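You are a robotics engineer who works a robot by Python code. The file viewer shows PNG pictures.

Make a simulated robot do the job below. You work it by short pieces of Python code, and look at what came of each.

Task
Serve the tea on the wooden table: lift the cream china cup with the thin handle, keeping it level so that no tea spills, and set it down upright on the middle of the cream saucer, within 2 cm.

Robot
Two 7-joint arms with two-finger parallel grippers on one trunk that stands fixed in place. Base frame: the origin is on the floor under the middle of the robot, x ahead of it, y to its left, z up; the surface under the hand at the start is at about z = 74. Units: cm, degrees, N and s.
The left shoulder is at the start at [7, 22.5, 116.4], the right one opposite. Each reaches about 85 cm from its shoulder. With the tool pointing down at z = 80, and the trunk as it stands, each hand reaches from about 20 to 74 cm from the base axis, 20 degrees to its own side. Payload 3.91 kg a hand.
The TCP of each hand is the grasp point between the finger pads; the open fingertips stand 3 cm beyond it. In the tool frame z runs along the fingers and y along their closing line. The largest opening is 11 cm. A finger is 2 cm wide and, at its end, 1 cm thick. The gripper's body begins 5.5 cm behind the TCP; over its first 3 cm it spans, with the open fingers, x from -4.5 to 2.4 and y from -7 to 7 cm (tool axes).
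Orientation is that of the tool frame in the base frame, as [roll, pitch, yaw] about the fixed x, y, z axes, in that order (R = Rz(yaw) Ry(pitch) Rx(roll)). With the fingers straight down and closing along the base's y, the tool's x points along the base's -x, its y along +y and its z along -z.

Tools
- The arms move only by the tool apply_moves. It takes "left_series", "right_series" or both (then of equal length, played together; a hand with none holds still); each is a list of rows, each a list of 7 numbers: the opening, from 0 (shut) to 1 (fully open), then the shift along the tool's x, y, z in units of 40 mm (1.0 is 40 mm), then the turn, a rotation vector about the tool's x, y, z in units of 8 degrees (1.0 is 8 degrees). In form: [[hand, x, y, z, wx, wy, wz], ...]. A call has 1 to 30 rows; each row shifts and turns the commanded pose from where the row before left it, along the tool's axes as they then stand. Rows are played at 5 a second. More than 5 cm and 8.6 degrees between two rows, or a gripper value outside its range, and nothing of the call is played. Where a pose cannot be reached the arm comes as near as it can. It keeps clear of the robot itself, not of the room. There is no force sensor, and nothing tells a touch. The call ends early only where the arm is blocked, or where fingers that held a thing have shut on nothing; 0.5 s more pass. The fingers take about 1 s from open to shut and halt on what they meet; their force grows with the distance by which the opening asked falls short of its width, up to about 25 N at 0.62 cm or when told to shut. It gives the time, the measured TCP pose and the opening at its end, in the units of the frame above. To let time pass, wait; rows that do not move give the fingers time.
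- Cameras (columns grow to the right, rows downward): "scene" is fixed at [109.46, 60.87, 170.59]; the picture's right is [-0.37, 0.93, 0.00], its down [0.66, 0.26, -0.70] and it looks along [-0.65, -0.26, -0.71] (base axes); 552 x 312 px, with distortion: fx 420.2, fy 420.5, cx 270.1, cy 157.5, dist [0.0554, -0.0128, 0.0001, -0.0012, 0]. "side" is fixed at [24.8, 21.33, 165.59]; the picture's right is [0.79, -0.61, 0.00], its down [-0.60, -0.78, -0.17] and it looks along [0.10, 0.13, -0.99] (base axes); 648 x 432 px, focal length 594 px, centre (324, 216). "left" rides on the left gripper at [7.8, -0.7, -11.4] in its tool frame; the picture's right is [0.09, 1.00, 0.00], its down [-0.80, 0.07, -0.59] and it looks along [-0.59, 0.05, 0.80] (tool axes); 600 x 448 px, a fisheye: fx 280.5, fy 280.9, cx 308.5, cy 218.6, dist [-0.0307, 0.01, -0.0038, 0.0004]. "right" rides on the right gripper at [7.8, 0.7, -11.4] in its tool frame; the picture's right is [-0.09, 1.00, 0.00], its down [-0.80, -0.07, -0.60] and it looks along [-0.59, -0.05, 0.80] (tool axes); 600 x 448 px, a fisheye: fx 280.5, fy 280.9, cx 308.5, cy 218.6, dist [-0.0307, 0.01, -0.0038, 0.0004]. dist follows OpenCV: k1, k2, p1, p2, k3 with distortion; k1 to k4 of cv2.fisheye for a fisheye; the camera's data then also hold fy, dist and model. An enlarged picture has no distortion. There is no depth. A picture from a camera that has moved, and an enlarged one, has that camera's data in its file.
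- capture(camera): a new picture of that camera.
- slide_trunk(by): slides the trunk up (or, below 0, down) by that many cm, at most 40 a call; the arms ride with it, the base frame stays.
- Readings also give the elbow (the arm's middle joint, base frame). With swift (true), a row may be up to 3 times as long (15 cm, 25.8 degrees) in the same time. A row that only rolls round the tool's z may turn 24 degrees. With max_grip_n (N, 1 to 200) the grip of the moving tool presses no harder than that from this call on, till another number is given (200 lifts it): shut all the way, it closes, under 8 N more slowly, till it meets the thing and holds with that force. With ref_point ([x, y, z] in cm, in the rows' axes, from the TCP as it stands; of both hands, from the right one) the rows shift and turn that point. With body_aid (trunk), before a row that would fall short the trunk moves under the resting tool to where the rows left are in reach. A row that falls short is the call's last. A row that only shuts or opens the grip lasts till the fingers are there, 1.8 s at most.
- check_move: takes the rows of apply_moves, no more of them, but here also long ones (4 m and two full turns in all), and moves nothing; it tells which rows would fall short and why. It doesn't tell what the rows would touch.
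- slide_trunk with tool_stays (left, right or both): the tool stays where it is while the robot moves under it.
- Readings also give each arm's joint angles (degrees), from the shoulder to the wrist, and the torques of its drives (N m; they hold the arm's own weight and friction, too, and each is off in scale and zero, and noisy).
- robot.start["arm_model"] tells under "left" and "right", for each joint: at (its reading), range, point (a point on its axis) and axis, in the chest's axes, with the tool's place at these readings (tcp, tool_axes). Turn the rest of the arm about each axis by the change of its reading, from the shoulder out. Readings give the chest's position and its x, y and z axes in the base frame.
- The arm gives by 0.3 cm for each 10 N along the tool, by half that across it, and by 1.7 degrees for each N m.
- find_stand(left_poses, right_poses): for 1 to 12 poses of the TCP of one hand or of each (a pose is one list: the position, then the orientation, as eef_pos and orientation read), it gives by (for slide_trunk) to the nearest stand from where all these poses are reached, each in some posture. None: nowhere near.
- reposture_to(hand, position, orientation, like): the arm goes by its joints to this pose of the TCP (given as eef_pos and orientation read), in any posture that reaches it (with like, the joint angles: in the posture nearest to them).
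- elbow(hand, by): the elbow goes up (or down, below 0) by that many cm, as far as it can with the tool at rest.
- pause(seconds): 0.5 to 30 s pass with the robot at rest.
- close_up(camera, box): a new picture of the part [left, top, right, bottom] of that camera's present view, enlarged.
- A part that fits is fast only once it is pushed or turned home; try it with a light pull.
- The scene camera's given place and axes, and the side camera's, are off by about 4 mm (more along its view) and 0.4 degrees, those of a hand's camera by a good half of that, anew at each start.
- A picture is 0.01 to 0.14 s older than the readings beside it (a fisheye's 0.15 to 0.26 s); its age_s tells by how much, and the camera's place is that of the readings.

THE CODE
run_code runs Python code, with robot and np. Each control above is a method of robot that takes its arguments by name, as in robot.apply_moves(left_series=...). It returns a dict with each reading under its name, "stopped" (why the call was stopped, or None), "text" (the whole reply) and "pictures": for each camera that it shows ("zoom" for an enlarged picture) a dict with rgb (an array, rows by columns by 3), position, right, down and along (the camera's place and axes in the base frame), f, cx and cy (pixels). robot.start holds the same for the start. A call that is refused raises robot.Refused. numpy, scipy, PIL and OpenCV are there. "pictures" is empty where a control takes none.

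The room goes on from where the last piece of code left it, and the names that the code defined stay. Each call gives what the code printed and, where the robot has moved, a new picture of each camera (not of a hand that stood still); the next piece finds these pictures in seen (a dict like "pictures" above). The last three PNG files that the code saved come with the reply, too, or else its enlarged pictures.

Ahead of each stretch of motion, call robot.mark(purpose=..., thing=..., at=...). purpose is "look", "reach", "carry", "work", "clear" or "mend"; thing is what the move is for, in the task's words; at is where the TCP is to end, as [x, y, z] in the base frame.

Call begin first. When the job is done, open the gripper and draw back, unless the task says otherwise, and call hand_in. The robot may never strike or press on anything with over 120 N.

Request:
begin()

```text
The code runs in /workdir/runs/start0.
clock: 0.0
left_eef_pos: [35.45, 47.67, 103.38]
left_orientation: [-179.9, -0.1, -179.9]
left_finger_gap: 11.03
left_joint angles: [10.3, 125.5, -11.8, 111.2, -76.5, 32.4, 108.1]
left_joint torques: [9.44, 11.13, 4.91, -3.56, 0.08, -0.04, 0.0]
left_elbow: [5.97, 47.18, 133.43]
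right_eef_pos: [43.7, 7.29, 100.08]
right_orientation: [-179.9, -0.1, -180.0]
right_finger_gap: 10.96
right_joint angles: [132.4, -4.2, -119.4, 91.9, -55.3, 41.0, -172.1]
right_joint torques: [15.02, 6.19, 5.08, -6.05, 0.18, 0.02, 0.13]
right_elbow: [29.74, -18.65, 135.65]
trunk travel left (down, up): [-65.9, 28.1]
chest position: [0.39, 0.22, 116.35]
chest axes: [[1.0, 0.0, -0.0032], [0.0, 1.0, -0.0024], [0.0032, 0.0024, 1.0]]
at 0 s; pictures: scene, right, left, side
```

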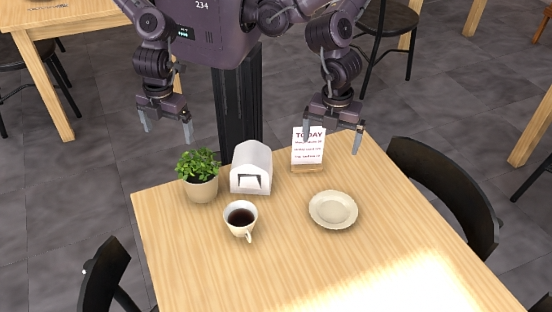

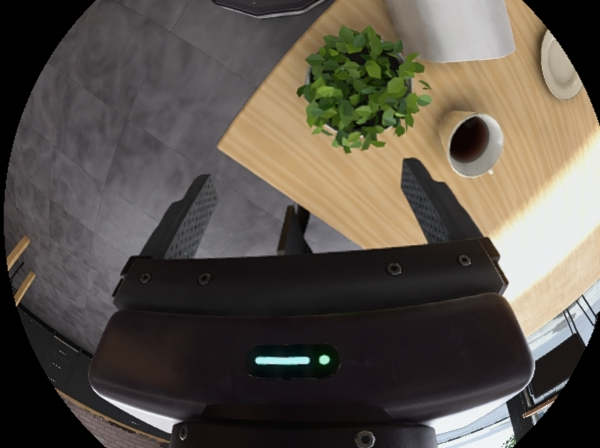

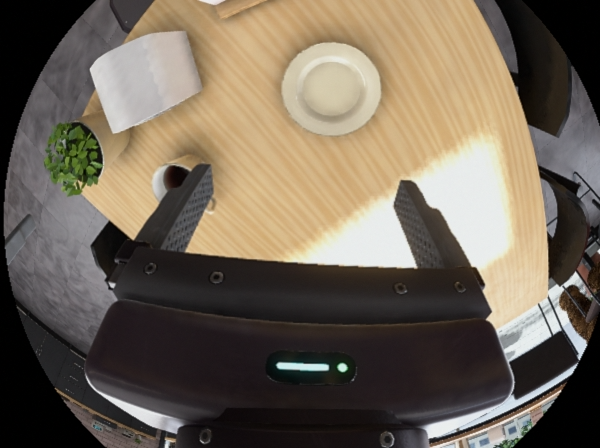

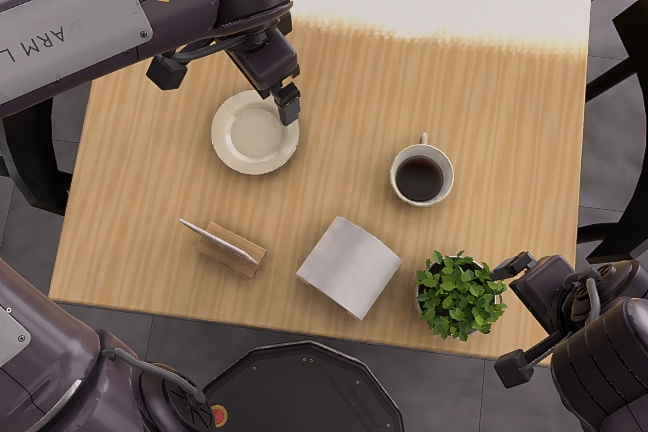

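```python
print(robot.start.keys())
for k,v in robot.start['pictures'].items():
    print(k,{a:(b if a!='rgb' else b.shape) for a,b in v.items()})
print(robot.start['arm_model'])
from PIL import Image
z1=robot.close_up(camera='scene',box=[205,185,285,255])
z2=robot.close_up(camera='side',box=[372,120,472,220])
z3=robot.close_up(camera='right',box=[420,90,520,190])
for i,z in enumerate([z1,z2,z3]):
    p=z['pictures']['zoom']; print({a:(b if a!='rgb' else b.shape) for a,b in p.items()})
    Image.fromarray(p['rgb']).save(f'z{i}.png')
```

```text
dict_keys(['stopped', 'text', 'clock', 'left_eef_pos', 'left_orientation', 'left_finger_gap', 'left_joint angles', 'left_joint torques', 'left_elbow', 'right_eef_pos', 'right_orientation', 'right_finger_gap', 'right_joint angles', 'right_joint torques', 'right_elbow', 'trunk travel left (down, up)', 'chest position', 'chest axes', 'pictures', 'arm_model'])
scene {'position': array([109.46,  60.87, 170.59]), 'right': array([-0.3695,  0.9292,  0.    ]), 'down': array([ 0.6612,  0.2629, -0.7027]), 'along': array([-0.6529, -0.2597, -0.7115]), 'f': 420.2, 'cx': 270.1, 'cy': 157.5, 'fy': 420.5, 'dist': array([ 0.0554, -0.0128,  0.0001, -0.0012,  0.    ]), 'model': 'radial', 'age_s': 0.051, 'rgb': (312, 552, 3)}
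right {'position': array([ 35.99,   7.97, 111.4 ]), 'right': array([ 0.0878,  0.9961, -0.0025]), 'down': array([ 0.8013, -0.0691,  0.5942]), 'along': array([ 0.5918, -0.0541, -0.8043]), 'f': 280.5, 'cx': 308.5, 'cy': 218.6, 'fy': 280.9, 'dist': array([-0.0307,  0.01  , -0.0038,  0.0004]), 'model': 'fisheye', 'age_s': 0.239, 'rgb': (448, 600, 3)}
left {'position': array([ 27.63,  47.11, 114.83]), 'right': array([-0.0866,  0.9963, -0.0016]), 'down': array([0.8011, 0.0706, 0.5943]), 'along': array([ 0.5921,  0.0503, -0.8043]), 'f': 280.5, 'cx': 308.5, 'cy': 218.6, 'fy': 280.9, 'dist': array([-0.0307,  0.01  , -0.0038,  0.0004]), 'model': 'fisheye', 'age_s': 0.215, 'rgb': (448, 600, 3)}
side {'position': array([ 24.8 ,  21.33, 165.59]), 'right': array([ 0.7907, -0.6122,  0.    ]), 'down': array([-0.6036, -0.7796, -0.1668]), 'along': array([ 0.1021,  0.1319, -0.986 ]), 'f': 593.5, 'cx': 324.0, 'cy': 216.0, 'age_s': 0.047, 'rgb': (432, 648, 3)}
{'left': {'at': [10.32, 125.52, -11.81, 111.19, -76.49, 32.41, 108.09], 'range': [[-66.0, 170.0], [-23.0, 147.0], [-147.0, 147.0], [2.0, 144.0], [-84.0, 84.0], [-115.0, 115.0], [-172.0, 172.0]], 'point': [[6.62, 15.22, 0.08], [6.62, 22.22, 0.09], [5.67, 29.54, 5.25], [5.43, 46.84, 17.32], [33.43, 43.23, 12.89], [34.71, 47.07, 6.57], [34.73, 47.09, 1.07]], 'axis': [[0.0, -1.0, -0.0024], [0.9833, -0.0004, 0.1823], [0.1059, -0.8126, -0.5732], [-0.0561, 0.5706, -0.8193], [-0.2601, -0.8006, -0.5398], [-0.9504, 0.311, -0.0034], [-0.0046, -0.0032, 1.0]], 'slides': [False, False, False, False, False, False, False], 'tcp': [34.79, 47.13, -12.43], 'tool_axes': [[-1.0, 0.0005, -0.0046], [0.0005, 1.0, 0.0032], [0.0046, 0.0032, -1.0]]}, 'right': {'at': [132.41, -4.2, -119.38, 91.93, -55.28, 41.04, -172.12], 'range': [[-66.0, 170.0], [-23.0, 147.0],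 [-147.0, 147.0], [2.0, 144.0], [-84.0, 84.0], [-115.0, 115.0], [-172.0, 172.0]], 'point': [[6.62, -15.78, 0.0], [6.62, -22.78, -0.01], [13.23, -22.13, 6.06], [29.22, -18.89, 19.44], [38.12, 6.03, 8.65], [43.03, 6.73, 3.03], [43.06, 6.75, -2.47]], 'axis': [[0.0, -1.0, -0.0024], [0.6768, 0.0017, -0.7362], [0.7342, 0.0717, 0.6751], [-0.6162, 0.4878, 0.6184], [0.7434, 0.1009, 0.6612], [-0.1372, 0.9905, 0.0031], [0.0056, 0.0039, -1.0]], 'slides': [False, False, False, False, False, False, False], 'tcp': [43.14, 6.8, -15.97], 'tool_axes': [[-1.0, -0.0001, -0.0056], [-0.0001, 1.0, 0.0039], [0.0056, 0.0039, -1.0]]}}
{'position': array([109.46,  60.87, 170.59]), 'right': array([-0.3695,  0.9292,  0.    ]), 'down': array([ 0.6612,  0.2629, -0.7027]), 'along': array([-0.6529, -0.2597, -0.7115]), 'f': 1895.8, 'cx': 388.7, 'cy': -123.8, 'age_s': 0.051, 'rgb': (315, 552, 3)}
{'position': array([ 24.8 ,  21.33, 165.59]), 'right': array([ 0.7907, -0.6122,  0.    ]), 'down': array([-0.6036, -0.7796, -0.1668]), 'along': array([ 0.1021,  0.1319, -0.986 ]), 'f': 2563.7, 'cx': -99.4, 'cy': 414.7, 'age_s': 0.047, 'rgb': (432, 648, 3)}
{'position': array([ 35.99,   7.97, 111.4 ]), 'right': array([ 0.0878,  0.9961, -0.0025]), 'down': array([ 0.8013, -0.0691,  0.5942]), 'along': array([ 0.5918, -0.0541, -0.8043]), 'f': 917.6, 'cx': -388.9, 'cy': 649.9, 'age_s': 0.239, 'rgb': (600, 600, 3)}
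at 0 s; pictures: z0.png, z1.png, z2.png
```

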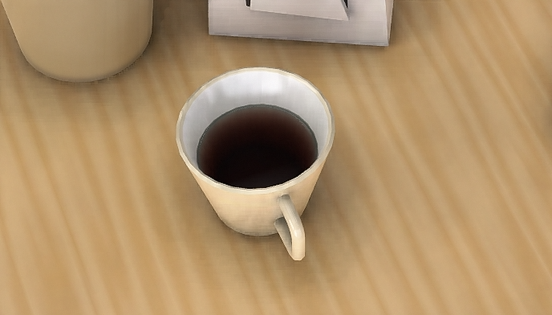

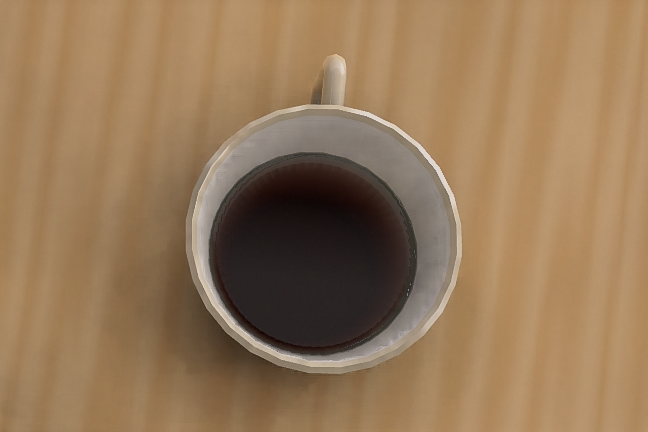

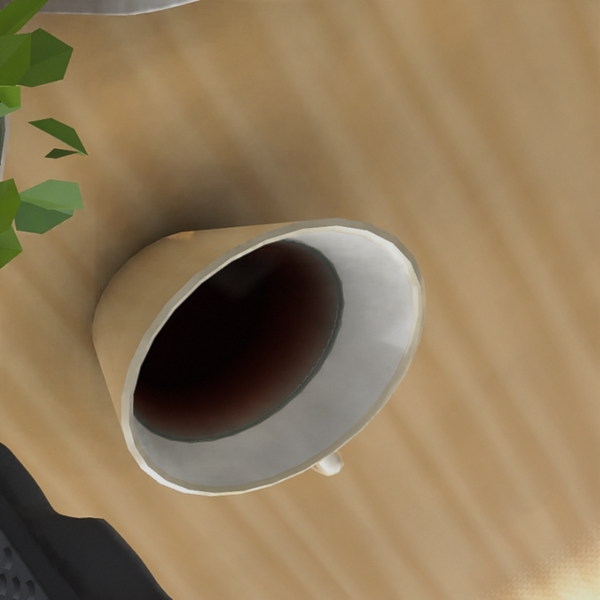

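```python
Z=[z['pictures']['zoom'] for z in (z1,z2,z3)]
s1=robot.close_up(camera='scene',box=[295,180,375,240])['pictures']['zoom']
s2=robot.close_up(camera='side',box=[200,80,310,185])['pictures']['zoom']
s3=robot.close_up(camera='left',box=[270,30,395,150])['pictures']['zoom']
S=[s1,s2,s3]
for i,p in enumerate(S):
    print({a:(b if a!='rgb' else b.shape) for a,b in p.items()})
    Image.fromarray(p['rgb']).save(f's{i}.png')
```

```text
{'position': array([109.46,  60.87, 170.59]), 'right': array([-0.3695,  0.9292,  0.    ]), 'down': array([ 0.6612,  0.2629, -0.7027]), 'along': array([-0.6529, -0.2597, -0.7115]), 'f': 2206.6, 'cx': -64.0, 'cy': -117.7, 'age_s': 0.051, 'rgb': (315, 552, 3)}
{'position': array([ 24.8 ,  21.33, 165.59]), 'right': array([ 0.7907, -0.6122,  0.    ]), 'down': array([-0.6036, -0.7796, -0.1668]), 'along': array([ 0.1021,  0.1319, -0.986 ]), 'f': 2441.6, 'cx': 607.9, 'cy': 559.5, 'age_s': 0.047, 'rgb': (432, 648, 3)}
{'position': array([ 27.63,  47.11, 114.83]), 'right': array([-0.0866,  0.9963, -0.0016]), 'down': array([0.8011, 0.0706, 0.5943]), 'along': array([ 0.5921,  0.0503, -0.8043]), 'f': 1006.8, 'cx': 188.0, 'cy': 851.9, 'age_s': 0.215, 'rgb': (600, 600, 3)}
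at 0 s; pictures: s0.png, s1.png, s2.png
```

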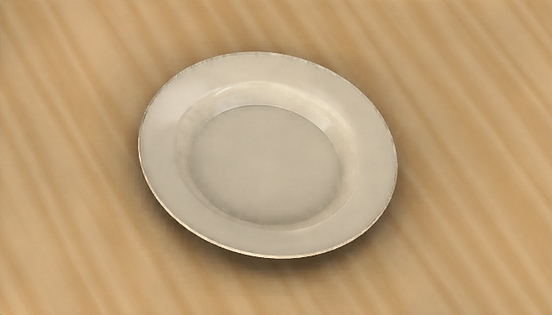

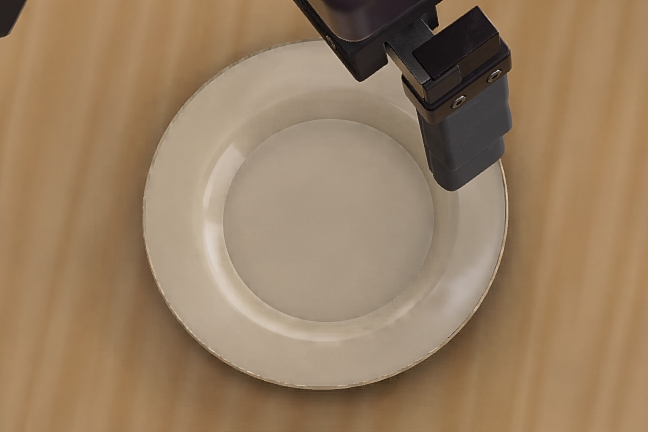

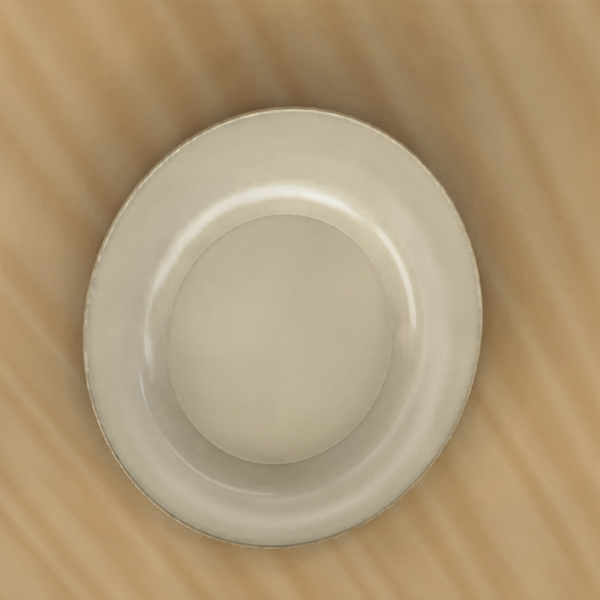

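```python
import cv2
from scipy.optimize import least_squares
from scipy.spatial.transform import Rotation as Rot
def ray(p,u,v):
    fy=p.get('fy',p['f'])
    x=(u-p['cx'])/p['f']; y=(v-p['cy'])/fy
    if 'dist' in p:
        K=np.array([[p['f'],0,p['cx']],[0,fy,p['cy']],[0,0,1]])
        pt=np.array([[[u,v]]],float)
        if p['model']=='fisheye': x,y=cv2.fisheye.undistortPoints(pt,K,np.array(p['dist']))[0,0]
        else: x,y=cv2.undistortPoints(pt,K,np.array(p['dist']))[0,0]
    d=np.array(p['right'])*x+np.array(p['down'])*y+np.array(p['along'])
    return np.array(p['position']),d/np.linalg.norm(d)
def onz(p,u,v,z):
    o,d=ray(p,u,v); return o+d*(z-o[2])/d[2]
def proj(p,X):
    X=np.atleast_2d(X)-p['position']
    c=np.stack([X@p['right'],X@p['down'],X@p['along']],1)
    fy=p.get('fy',p['f'])
    K=np.array([[p['f'],0,p['cx']],[0,fy,p['cy']],[0,0,1]])
    if 'dist' in p:
        if p['model']=='fisheye': return cv2.fisheye.projectPoints(c[None],np.zeros(3),np.zeros(3),K,np.array(p['dist']))[0][0]
        return cv2.projectPoints(c,np.zeros(3),np.zeros(3),K,np.array(p['dist']))[0][:,0]
    return np.stack([p['f']*c[:,0]/c[:,2]+p['cx'],fy*c[:,1]/c[:,2]+p['cy']],1)
def tri(obs):
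    A=np.zeros((3,3));b=np.zeros(3);rs=[]
    for p,u,v in obs:
        o,d=ray(p,u,v);M=np.eye(3)-np.outer(d,d);A+=M;b+=M@o;rs.append((o,M))
    X=np.linalg.solve(A,b);return X.round(2),[round(np.linalg.norm(M@(X-o)),2) for o,M in rs]
def fitc(obs,x0,zfix=None):
    def res(x):
        z=x[2] if zfix is None else zfix
        return [np.linalg.norm(onz(p,u,v,z)[:2]-x[:2])-x[3] for p,pts in obs for u,v in pts]
    r=least_squares(res,x0);return r.x.round(2),np.std(r.fun).round(3)
cup=[(Z[0],[(177,130),(254,68),(334,128),(256,195),(200,87),(310,86),(200,177),(312,173)]),
(Z[1],[(186,243),(325,104),(462,240),(322,374),(228,141),(420,143),(226,336),(422,335)]),
(Z[2],[(335,219),(424,305),(215,495),(121,415),(300,472),(385,400),(175,293),(250,240)])]
print('cup',fitc(cup,[48,24,82,4.5]))
for o in cup:
    for z in (80,81,82,83): print(z,fitc([o],[48,24,82,4.5],z))
sau=[(S[0],[(138,148),(255,51),(397,165),(280,258),(175,224),(365,232),(180,74),(350,82)]),
(S[1],[(143,215),(325,389),(508,212),(300,41),(197,90),(196,338),(455,337)]),
(S[2],[(295,107),(483,315),(270,548),(83,340),(150,173),(425,168),(140,492),(420,477)])]
print('sau',fitc(sau,[40,45,76,7]))
for o in sau:
    for z in (75,76,77): print(z,fitc([o],[40,45,76,7],z))
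well=[(S[0],[(190,160),(260,105),(341,170),(270,223)]),
(S[1],[(223,220),(328,119),(434,220),(328,322)]),
(S[2],[(286,214),(392,335),(275,464),(168,345)])]
print('well',fitc(well,[40,45,75,4]))
print('handle',tri([(Z[0],299,238),(Z[1],335,60),(Z[2],333,467)]))
P=robot.start['pictures']
print('corner',tri([(P['scene'],131,194),(P['right'],218,147)]))
print('corner',tri([(P['scene'],366,128),(P['side'],49,298)]))
```

```text
cup (array([48.93, 28.75, 80.6 ,  4.7 ]), np.float64(0.267))
80 (array([48.89, 28.24, 81.92,  4.65]), np.float64(0.059))
81 (array([49.56, 28.6 , 82.  ,  4.6 ]), np.float64(0.058))
82 (array([50.23, 28.96, 88.12,  4.55]), np.float64(0.057))
83 (array([50.89, 29.32, 82.71,  4.5 ]), np.float64(0.057))
80 (array([48.88, 28.76, 84.9 ,  4.75]), np.float64(0.044))
81 (array([48.59, 28.67, 80.45,  4.69]), np.float64(0.044))
82 (array([48.31, 28.59, 81.81,  4.64]), np.float64(0.043))
83 (array([48.03, 28.5 , 80.68,  4.58]), np.float64(0.043))
80 (array([49.01, 29.54, 82.  ,  4.8 ]), np.float64(0.02))
81 (array([48.59, 28.85, 82.01,  4.65]), np.float64(0.019))
82 (array([48.18, 28.17, 79.15,  4.5 ]), np.float64(0.019))
83 (array([47.77, 27.48, 82.  ,  4.34]), np.float64(0.018))
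sau (array([34.26, 50.69, 75.27,  7.06]), np.float64(0.257))
75 (array([34.2 , 50.28, 76.  ,  7.04]), np.float64(0.084))
76 (array([34.98, 50.39, 81.99,  6.97]), np.float64(0.083))
77 (array([35.77, 50.5 , 75.99,  6.9 ]), np.float64(0.082))
75 (array([33.92, 50.87, 76.37,  7.04]), np.float64(0.032))
76 (array([33.82, 50.54, 76.76,  6.96]), np.float64(0.032))
77 (array([33.72, 50.22, 76.08,  6.88]), np.float64(0.032))
75 (array([34.44, 51.  , 76.33,  7.12]), np.float64(0.032))
76 (array([34.27, 50.9 , 76.75,  6.94]), np.float64(0.031))
77 (array([34.1 , 50.8 , 76.  ,  6.76]), np.float64(0.031))
well (array([34.18, 50.71, 74.19,  4.1 ]), np.float64(0.257))
handle (array([53.76, 33.64, 78.83]), [np.float64(0.5), np.float64(0.16), np.float64(0.46)])
corner (array([49.67, -7.2 , 73.3 ]), [np.float64(0.24), np.float64(0.24)])
corner (array([-8.  , 50.56, 70.99]), [np.float64(0.39), np.float64(0.39)])
at 0 s; pictures: none, as the robot has not moved
```

```python
o1=robot.close_up(camera='scene',box=[165,115,340,215])['pictures']['zoom']
o2=robot.close_up(camera='side',box=[165,180,425,340])['pictures']['zoom']
o3=robot.close_up(camera='left',box=[70,10,240,225])['pictures']['zoom']
O=[o1,o2,o3]
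for i,p in enumerate(O):
    Image.fromarray(p['rgb']).save(f'o{i}.png')
```

```text
at 0 s; pictures: o0.png, o1.png, o2.png
```

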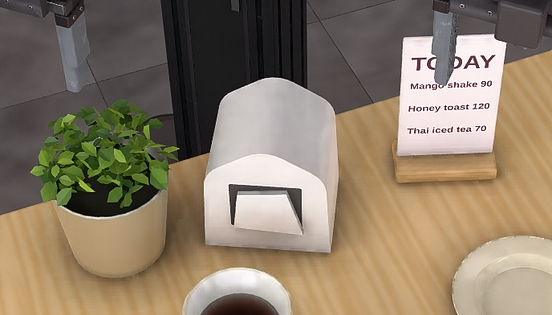

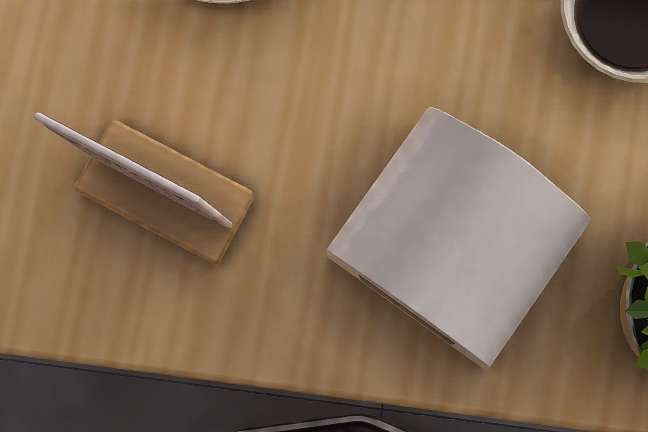

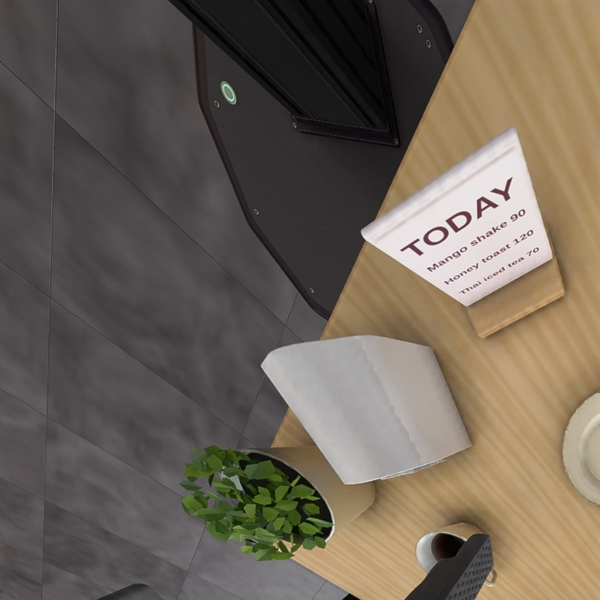

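```python
print('sign top',tri([(O[0],506,35),(O[1],37,115),(O[2],514,129)]))
print('sign top2',tri([(O[0],404,37),(O[1],195,198),(O[2],362,232)]))
print('nap ridge front',tri([(O[0],262,154),(O[1],520,154),(O[2],345,484)]))
print('nap ridge back',tri([(O[0],272,78),(O[2],262,364)]))
print('nap front corner bottom',tri([(O[0],331,252),(O[2],472,447)]))
print('nap front shoulder',tri([(O[0],326,185),(O[1],432,107)]))
print('sign base',tri([(O[0],497,177),(O[2],565,295)]),tri([(O[0],396,182),(O[2],482,338)]))
for u,v in [(416,275),(440,251),(475,257),(505,290)]: print(onz(P['side'],u,v,88).round(1))
# cup base
for z in (73.5,74):
    print(fitc([(Z[0],[(228,224),(240,233),(255,236),(272,234)]),(Z[2],[(93,330),(100,298),(120,268),(150,243),(180,232)])],[48,28,74,3],z))
tea=[(Z[0],[(197,152),(258,104),(318,150)]),(Z[1],[(209,255),(312,152),(417,250),(312,354)]),(Z[2],[(343,300),(300,395),(200,442),(300,242)])]
print('tea',fitc(tea,[48,28,78,4]))
print(onz(Z[1],335,56,79),onz(Z[1],333,103,79.5))
```

```text
sign top (array([17.74, 42.19, 90.24]), [np.float64(0.4), np.float64(0.22), np.float64(0.19)])
sign top2 (array([21.73, 33.6 , 90.46]), [np.float64(0.38), np.float64(0.35), np.float64(0.07)])
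nap ridge front (array([36.92, 25.38, 87.55]), [np.float64(0.75), np.float64(0.52), np.float64(0.87)])
nap ridge back (array([28.5 , 22.62, 87.85]), [np.float64(0.4), np.float64(0.4)])
nap front corner bottom (array([35.37, 31.59, 73.9 ]), [np.float64(0.19), np.float64(0.19)])
nap front shoulder (array([35.02, 30.98, 82.82]), [np.float64(0.17), np.float64(0.17)])
sign base (array([20.29, 43.45, 73.95]), [np.float64(0.27), np.float64(0.27)]) (array([24.27, 34.25, 73.41]), [np.float64(0.3), np.float64(0.3)])
[37.5 18.2 88. ]
[42.  18.7 88. ]
[45.1 15.3 88. ]
[45.5  9.6 88. ]
(array([48.94, 29.08, 74.  ,  2.92]), np.float64(0.194))
(array([48.97, 29.12, 74.  ,  3.18]), np.float64(0.16))
tea (array([48.84, 28.74, 78.44,  3.66]), np.float64(0.26))
[53.63127076 33.67497432 79.        ] [52.33256983 32.33330009 79.5       ]
at 0 s; pictures: none, as the robot has not moved
```

```python
def Rof(o): return Rot.from_euler('xyz',o,degrees=True)
def down(yaw): return Rot.from_euler('z',yaw,degrees=True)*Rot.from_matrix(np.diag([-1.,1,-1]))
def rows_from(p0,R0,poses,hand):
    rows=[];p=np.array(p0,float);R=R0
    for i,(q,Q) in enumerate(poses):
        d=R.inv().apply(np.array(q)-p)/4; w=(R.inv()*Q).as_rotvec(degrees=True)/8
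        h=hand[i] if hasattr(hand,'__len__') else hand
        rows.append([float(h),*map(float,d),*map(float,w)]);p=np.array(q,float);R=Q
    return rows
def ease(t): return (1-np.cos(np.pi*t))/2
def mj(t): return t**3*(10-15*t+6*t*t)
def bez(C,s):
    C=[np.array(c,float) for c in C]
    while len(C)>1: C=[a*(1-s)+b*s for a,b in zip(C,C[1:])]
    return C[0]
def path(C,R0,R1,n,f=ease):
    ss=np.linspace(0,1,400);X=np.array([bez(C,s) for s in ss]);L=np.r_[0,np.cumsum(np.linalg.norm(np.diff(X,axis=0),axis=1))]
    rv=(R0.inv()*R1).as_rotvec();out=[]
    for i in range(1,n+1):
        e=f(i/n);s=np.interp(e*L[-1],L,ss);out.append((bez(C,s),R0*Rot.from_rotvec(rv*e)))
    return out
def show(r):
    for k in ('stopped','clock','left_eef_pos','left_orientation','left_finger_gap','left_joint angles','left_joint torques','left_elbow','right_eef_pos','chest position'): print(k,r.get(k))
p0=np.array(robot.start['left_eef_pos']);R0=Rof(robot.start['left_orientation'])
RG=down(30)
pre=np.array([48.7,28.8,86.0])
po=path([p0,[46,32.5,99],pre+[0,0,6],pre],R0,RG,13)
rowsA=rows_from(p0,R0,po,1)
print(np.round([q for q,_ in po],1))
print(robot.check_move(left_series=rowsA)['text'])
allp=po+[([48.7,28.8,80],RG),([48.7,28.8,86],RG),([41,40,86],RG),([34.2,50.8,86],RG),([34.2,50.8,80.4],RG),([34.2,50.8,98],RG)]
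print(robot.check_move(left_series=rows_from(p0,R0,allp,1))['text'])
```

```text
[[ 35.7  47.3 103.3]
 [ 36.4  46.3 103. ]
 [ 37.6  44.6 102.4]
 [ 39.1  42.4 101.6]
 [ 40.9  39.8 100.4]
 [ 42.8  37.1  99. ]
 [ 44.7  34.5  97.1]
 [ 46.3  32.1  94.8]
 [ 47.6  30.4  92.3]
 [ 48.3  29.3  89.8]
 [ 48.6  28.9  87.8]
 [ 48.7  28.8  86.5]
 [ 48.7  28.8  86. ]]
every row is in reach
every row is in reach
at 0 s; pictures: scene, side
```

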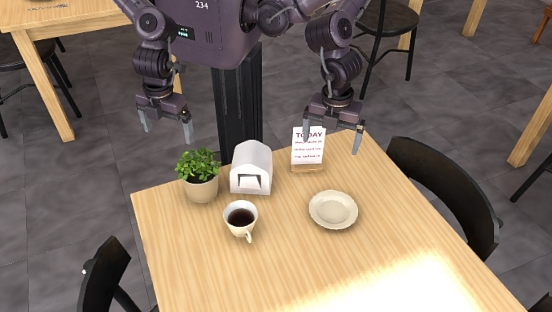

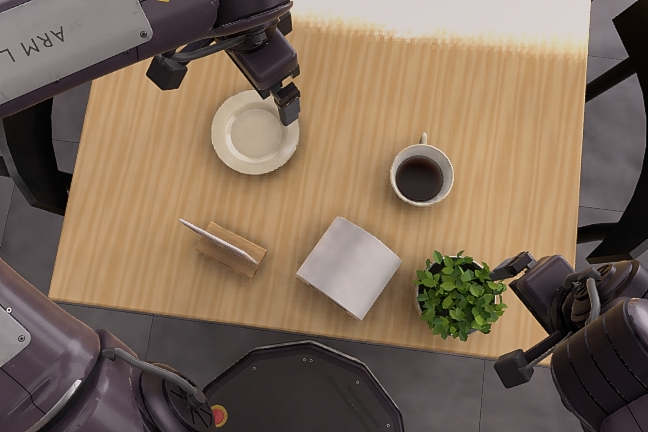

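```python
robot.mark(purpose='reach',thing='cream china cup',at=[48.7,28.8,80.0])
r=robot.apply_moves(left_series=rowsA);show(r)
cmd_p,cmd_R=pre.copy(),RG
h=robot.close_up(camera='left',box=[190,70,420,290])['pictures']['zoom']
sc=robot.close_up(camera='scene',box=[190,150,290,255])['pictures']['zoom']
Image.fromarray(h['rgb']).save('h.png');Image.fromarray(sc['rgb']).save('sc.png')
print({a:(b if a!='rgb' else b.shape) for a,b in h.items()})
```

```text
stopped None
clock 3.8
left_eef_pos [48.5, 28.64, 86.19]
left_orientation [179.8, 0.0, -150.3]
left_finger_gap 11.03
left_joint angles [-57.1, 137.3, 35.9, 102.2, -55.8, 16.7, 173.1]
left_joint torques [18.75, 2.86, 5.05, -2.82, 0.09, 0.02, 0.06]
left_elbow [27.16, 42.14, 127.39]
right_eef_pos [43.7, 7.27, 100.07]
chest position [0.58, 0.28, 116.36]
{'position': array([42.23, 24.1 , 97.49]), 'right': array([-0.5699,  0.8217,  0.0049]), 'down': array([0.6621, 0.4557, 0.5951]), 'along': array([ 0.4867,  0.3424, -0.8037]), 'f': 608.4, 'cx': 310.3, 'cy': 409.3, 'age_s': 0.183, 'rgb': (600, 600, 3)}
at 4 s; pictures: scene, left, side, h.png, sc.png
```

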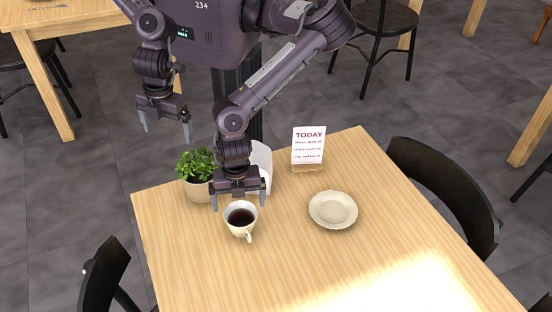

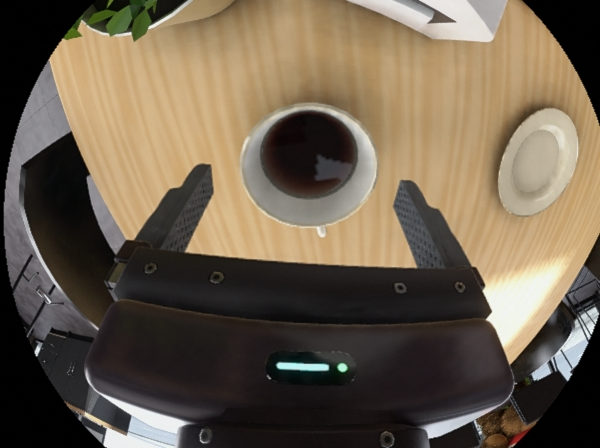

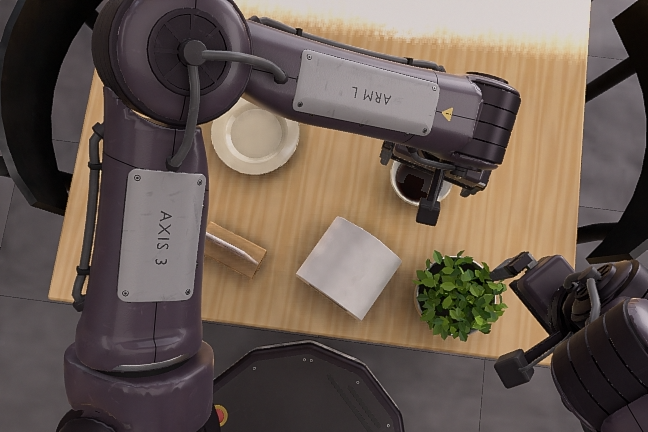

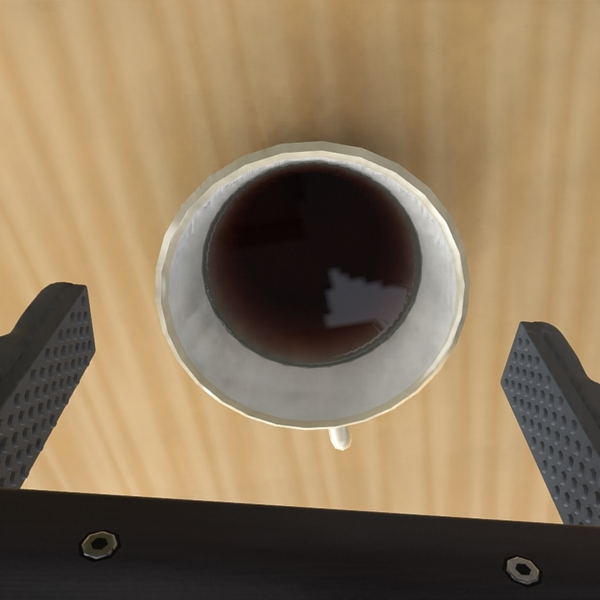

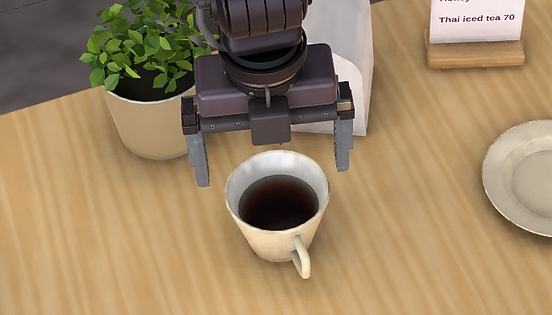

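```python
hc=(h,[(156,288),(322,142),(469,290),(310,429),(200,389),(420,391),(200,186),(425,186),(255,151),(165,335),(455,345)])
for z in (80,80.5,81,81.5): print(z,fitc([hc],[48,28,81,4.7],z))
print(fitc([hc,cup[2]],[48,28,81,4.7]))
print(fitc([hc,cup[1]],[48,28,81,4.7]))
print(fitc([hc]+cup,[48,28,81,4.7]))
pm=np.array(r['left_eef_pos']);Rm=Rof(r['left_orientation'])
for u,v in [(86,285),(95,350),(521,322),(501,382)]:
    X=onz(h,u,v,pm[2]-3);print(X.round(2),Rm.inv().apply(X-pm).round(2))
hs=robot.close_up(camera='left',box=[485,95,590,228])['pictures']['zoom'];Image.fromarray(hs['rgb']).save('hs.png')
```

```text
80 (array([49.48, 29.31, 91.73,  4.95]), np.float64(0.027))
80.5 (array([49.27, 29.16, 84.07,  4.81]), np.float64(0.027))
81 (array([49.06, 29.01, 81.  ,  4.67]), np.float64(0.026))
81.5 (array([ 48.86,  28.86, 179.35,   4.52]), np.float64(0.025))
(array([49.04, 29.12, 80.55,  4.76]), np.float64(0.164))
(array([48.6 , 28.72, 81.71,  4.54]), np.float64(0.18))
(array([48.99, 28.85, 80.7 ,  4.7 ]), np.float64(0.27))
[50.89 23.27 83.19] [ 0.58 -5.86  2.98]
[52.56 24.22 83.19] [-1.34 -5.86  2.98]
[45.36 33.15 83.19] [0.49 5.46 3.02]
[47.03 34.1  83.19] [-1.43  5.46  3.02]
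at 4 s; pictures: hs.png
```

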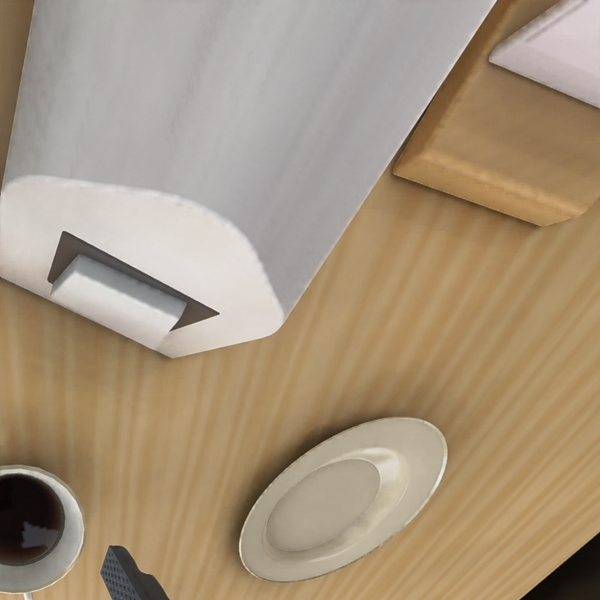

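```python
RG=down(24)
tgt=np.array([48.75,28.95,80.05])
rowsB=rows_from(pm,Rm,path([pm,tgt+[0,0,4.5],tgt],Rm,RG,6),1)
c=robot.check_move(left_series=rowsB)['text'];print(c)
if 'every row is in reach' in c:
    r=robot.apply_moves(left_series=rowsB);show(r)
    h2=robot.close_up(camera='left',box=[180,110,440,320])['pictures']['zoom']
    sc2=robot.close_up(camera='scene',box=[200,175,280,255])['pictures']['zoom']
    Image.fromarray(h2['rgb']).save('h.png');Image.fromarray(sc2['rgb']).save('sc.png')
```

```text
every row is in reach
stopped None
clock 5.3
left_eef_pos [48.77, 28.94, 80.11]
left_orientation [-179.6, -0.2, -155.6]
left_finger_gap 11.03
left_joint angles [-65.7, 139.4, 34.1, 97.6, -48.5, 13.2, 167.3]
left_joint torques [19.2, 1.64, 4.46, -2.03, 0.19, -0.15, 0.04]
left_elbow [29.17, 41.21, 124.37]
right_eef_pos [43.71, 7.27, 100.06]
chest position [0.6, 0.29, 116.36]
at 5 s; pictures: scene, left, side, h.png, sc.png
```

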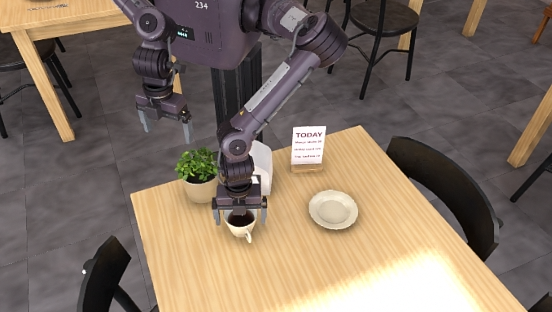

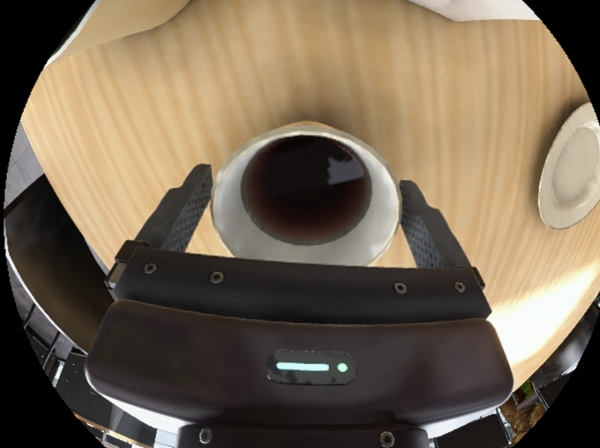

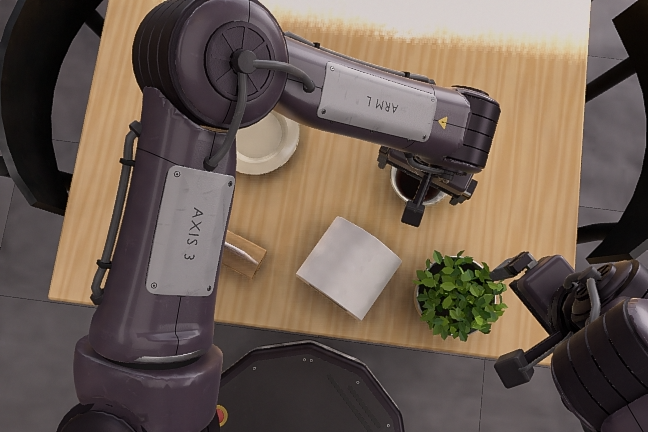

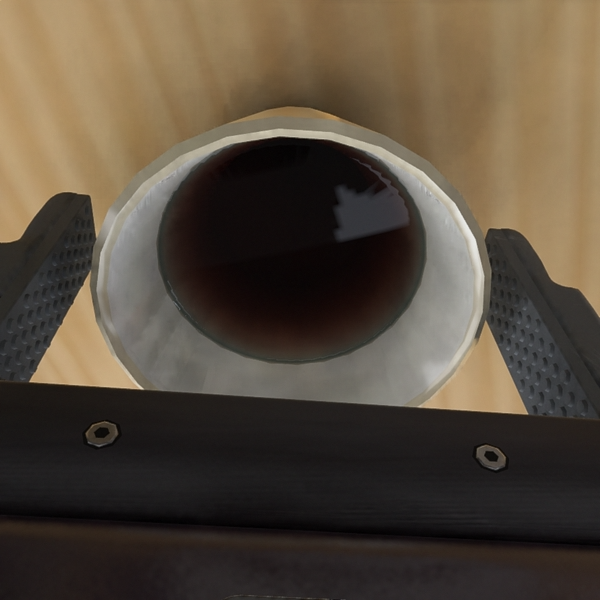

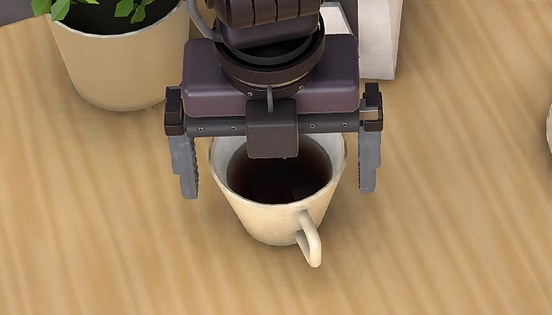

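```python
pm=np.array(r['left_eef_pos']);Rm=Rof(r['left_orientation'])
hc2=(h2,[(90,280),(491,290),(285,116),(135,175),(440,175),(110,350),(465,365),(200,131),(380,133)])
print(fitc([hc2,hc],[48,28,81,4.7]))
x,_=fitc([hc2],[48,28,81,4.7],81.0);print(x,Rm.inv().apply(np.r_[x[:2],81]-pm))
r=robot.apply_moves(left_series=[[0,0,0,0,0,0,0]],max_grip_n=12);show(r);print(r['text'])
h3=robot.close_up(camera='left',box=[180,110,440,320])['pictures']['zoom']
sc3=robot.close_up(camera='scene',box=[200,175,280,255])['pictures']['zoom']
Image.fromarray(h3['rgb']).save('h.png');Image.fromarray(sc3['rgb']).save('sc.png')
```

```text
(array([49.28, 29.11, 80.43,  4.84]), np.float64(0.065))
[48.89 28.83 81.    4.59] [-0.06073348 -0.15595892 -0.8891503 ]
stopped None
clock 7.2
left_eef_pos [48.77, 28.94, 80.1]
left_orientation [-179.8, 0.0, -155.6]
left_finger_gap 9.34
left_joint angles [-65.7, 139.5, 34.1, 97.7, -48.5, 13.0, 167.4]
left_joint torques [19.52, 1.99, 5.24, -1.96, 0.49, -0.07, 0.0]
left_elbow [29.05, 41.36, 124.63]
right_eef_pos [43.72, 7.27, 100.05]
chest position [0.59, 0.29, 116.35]
clock: 7.2
left_eef_pos: [48.77, 28.94, 80.1]
left_orientation: [-179.8, 0.0, -155.6]
left_finger_gap: 9.34
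left_joint angles: [-65.7, 139.5, 34.1, 97.7, -48.5, 13.0, 167.4]
left_joint torques: [19.52, 1.99, 5.24, -1.96, 0.49, -0.07, 0.0]
left_elbow: [29.05, 41.36, 124.63]
right_eef_pos: [43.72, 7.27, 100.05]
right_orientation: [-179.8, -0.1, -180.0]
right_finger_gap: 10.96
right_joint angles: [132.5, -4.3, -119.3, 92.0, -55.4, 41.1, -172.0]
right_joint torques: [14.69, 6.75, 5.33, -5.86, 0.16, 0.04, 0.14]
right_elbow: [29.91, -18.72, 135.77]
left joints allow a turn about the tool's z of: [340.0, 0.0]
trunk travel left (down, up): [-65.9, 28.1]
chest position: [0.59, 0.29, 116.35]
chest axes: [[1.0, 0.0001, -0.0042], [-0.0001, 1.0, -0.0017], [0.0042, 0.0017, 1.0]]
at 7 s; pictures: scene, left, side, h.png, sc.png
```

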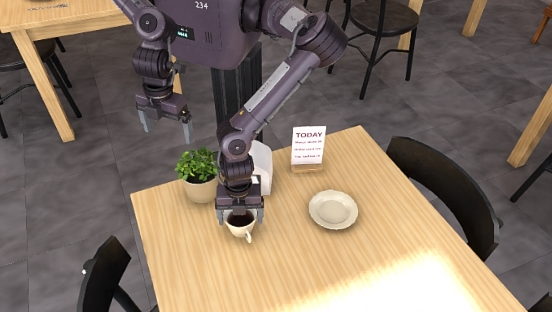

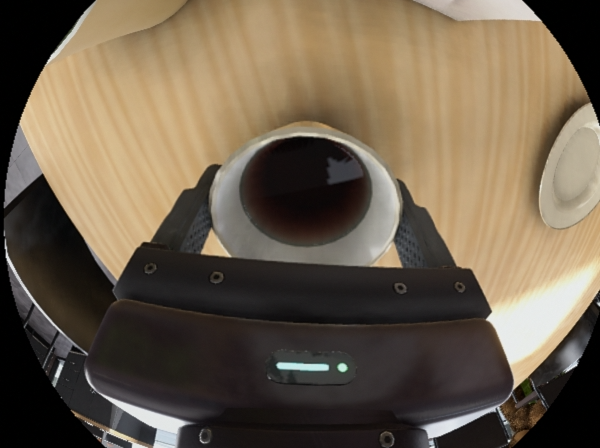

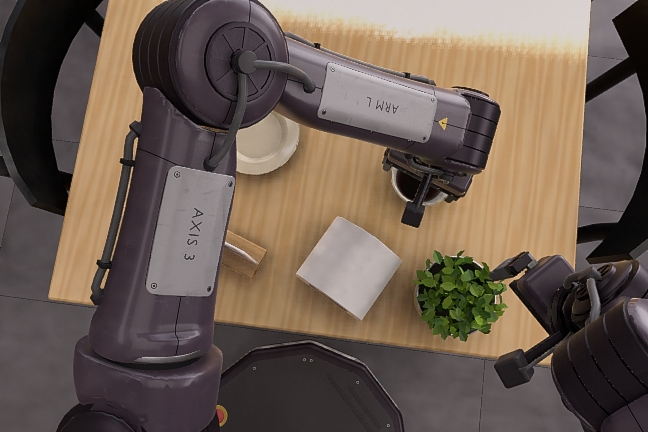

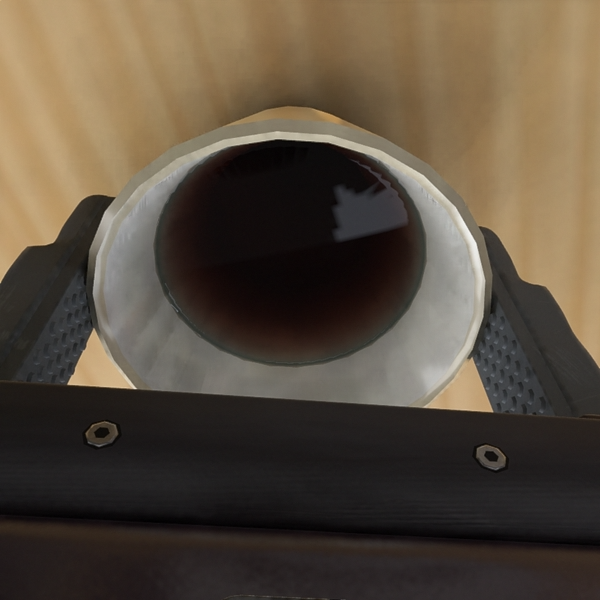

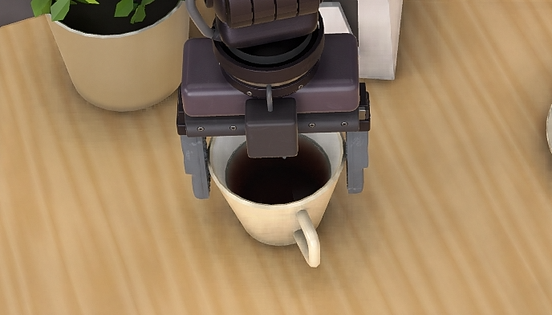

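```python
robot.mark(purpose='carry',thing='cream china cup',at=[34.2,50.8,80.5])
pg=np.array(r['left_eef_pos']);Rg=Rof(r['left_orientation'])
up=pg+[0,0,6.5]
rowsC=rows_from(pg,Rg,path([pg,up],Rg,Rg,8,mj),0)
c=robot.check_move(left_series=rowsC)['text'];print(c)
if 'every row is in reach' in c:
    r=robot.apply_moves(left_series=rowsC);show(r)
    h4=robot.close_up(camera='left',box=[180,110,440,320])['pictures']['zoom']
    sc4=robot.close_up(camera='scene',box=[200,160,280,250])['pictures']['zoom']
    Image.fromarray(h4['rgb']).save('h.png');Image.fromarray(sc4['rgb']).save('sc.png')
```

```text
every row is in reach
stopped None
clock 8.9
left_eef_pos [48.8, 29.0, 86.58]
left_orientation [-179.8, 0.0, -155.6]
left_finger_gap 9.34
left_joint angles [-56.0, 137.3, 34.7, 102.0, -55.2, 17.5, 167.2]
left_joint torques [20.78, 2.58, 5.29, -2.5, 0.14, -0.09, 0.03]
left_elbow [27.09, 41.81, 127.68]
right_eef_pos [43.73, 7.28, 100.05]
chest position [0.63, 0.3, 116.35]
at 9 s; pictures: scene, left, side, h.png, sc.png
```

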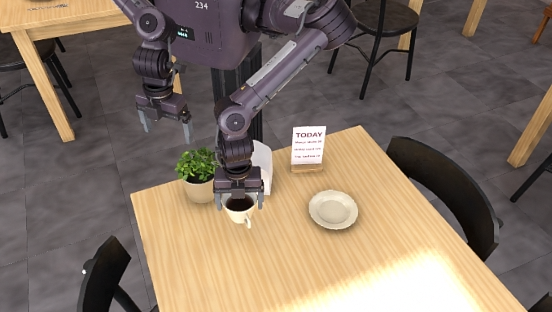

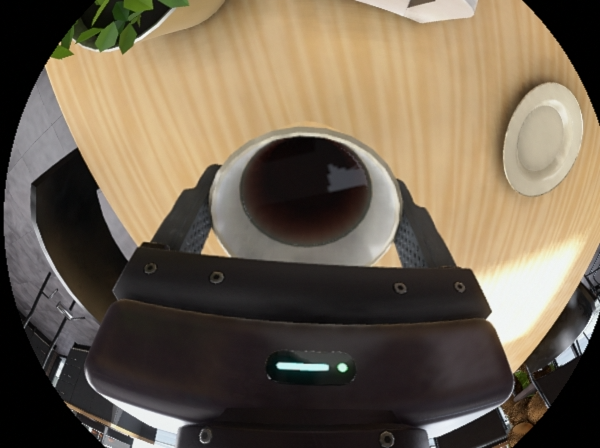

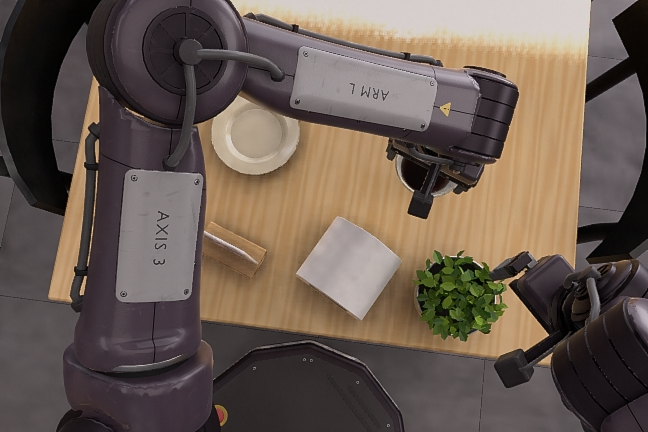

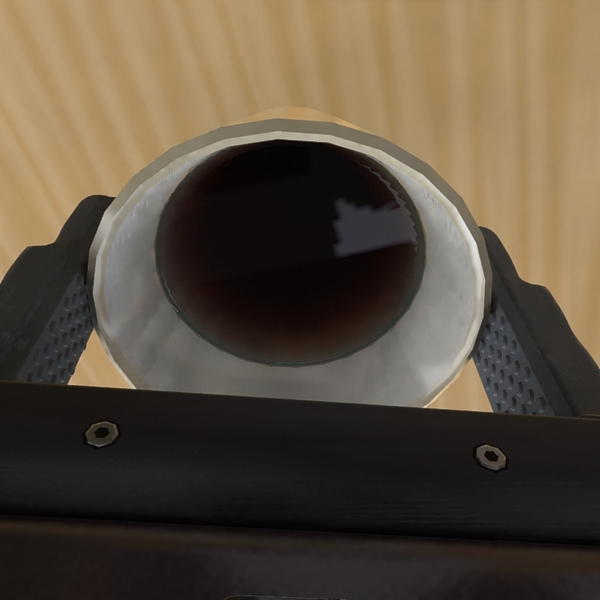

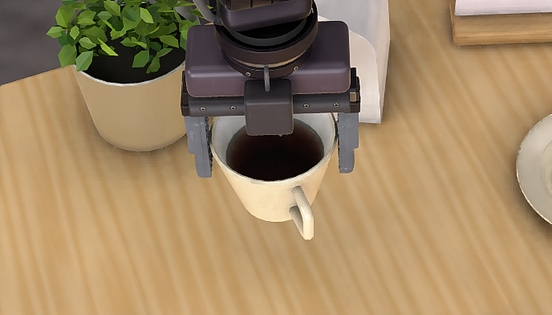

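```python
sh=(hs,[(239,545),(400,417),(447,452),(280,581),(330,435),(265,490),(350,558),(420,502)])
print(fitc(sau+[sh],[34,50,75,7]),fitc([sau[2],sh],[34,50,75,7]))
pm=np.array(r['left_eef_pos']);Rm=Rof(r['left_orientation'])
over=np.array([34.2,50.85,83.3])
po=path([pm,[47,38,87],[36,50.85,88],over],Rm,Rm,22,mj)
print(np.round([q for q,_ in po],1))
rowsD=rows_from(pm,Rm,po,0)
c=robot.check_move(left_series=rowsD+[[0,0,0,0.75,0,0,0]])['text'];print(c)
if 'every row is in reach' in c:
    r=robot.apply_moves(left_series=rowsD);show(r)
    h5=robot.close_up(camera='left',box=[180,60,440,290])['pictures']['zoom']
    sc5=robot.close_up(camera='scene',box=[295,165,380,240])['pictures']['zoom']
    sd5=robot.close_up(camera='side',box=[190,60,320,185])['pictures']['zoom']
    Image.fromarray(h5['rgb']).save('h.png');Image.fromarray(sc5['rgb']).save('sc.png');Image.fromarray(sd5['rgb']).save('sd.png')
```

```text
(array([34.3 , 50.73, 75.59,  7.  ]), np.float64(0.273)) (array([34.29, 50.93, 75.6 ,  6.96]), np.float64(0.126))
[[48.8 29.  86.6]
 [48.8 29.2 86.6]
 [48.7 29.6 86.6]
 [48.5 30.2 86.6]
 [48.2 31.2 86.7]
 [47.8 32.4 86.7]
 [47.1 33.9 86.8]
 [46.3 35.7 86.9]
 [45.3 37.5 86.9]
 [44.1 39.5 87. ]
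 [42.8 41.5 86.9]
 [41.4 43.4 86.9]
 [40.  45.2 86.7]
 [38.7 46.8 86.4]
 [37.4 48.2 86. ]
 [36.3 49.3 85.5]
 [35.5 50.1 85. ]
 [34.8 50.6 84.3]
 [34.4 50.8 83.8]
 [34.3 50.8 83.5]
 [34.2 50.8 83.3]
 [34.2 50.8 83.3]]
every row is in reach
stopped None
clock 13.6
left_eef_pos [34.24, 50.93, 83.2]
left_orientation [-179.8, -0.1, -155.6]
left_finger_gap 9.34
left_joint angles [-2.1, 107.4, -26.3, 105.9, -57.9, 9.4, 129.2]
left_joint torques [11.19, 14.61, 5.82, -1.6, 0.13, -0.01, 0.0]
left_elbow [9.2, 51.24, 124.43]
right_eef_pos [43.73, 7.29, 100.05]
chest position [0.37, 0.45, 116.41]
at 14 s; pictures: scene, left, side, h.png, sc.png, sd.png
```

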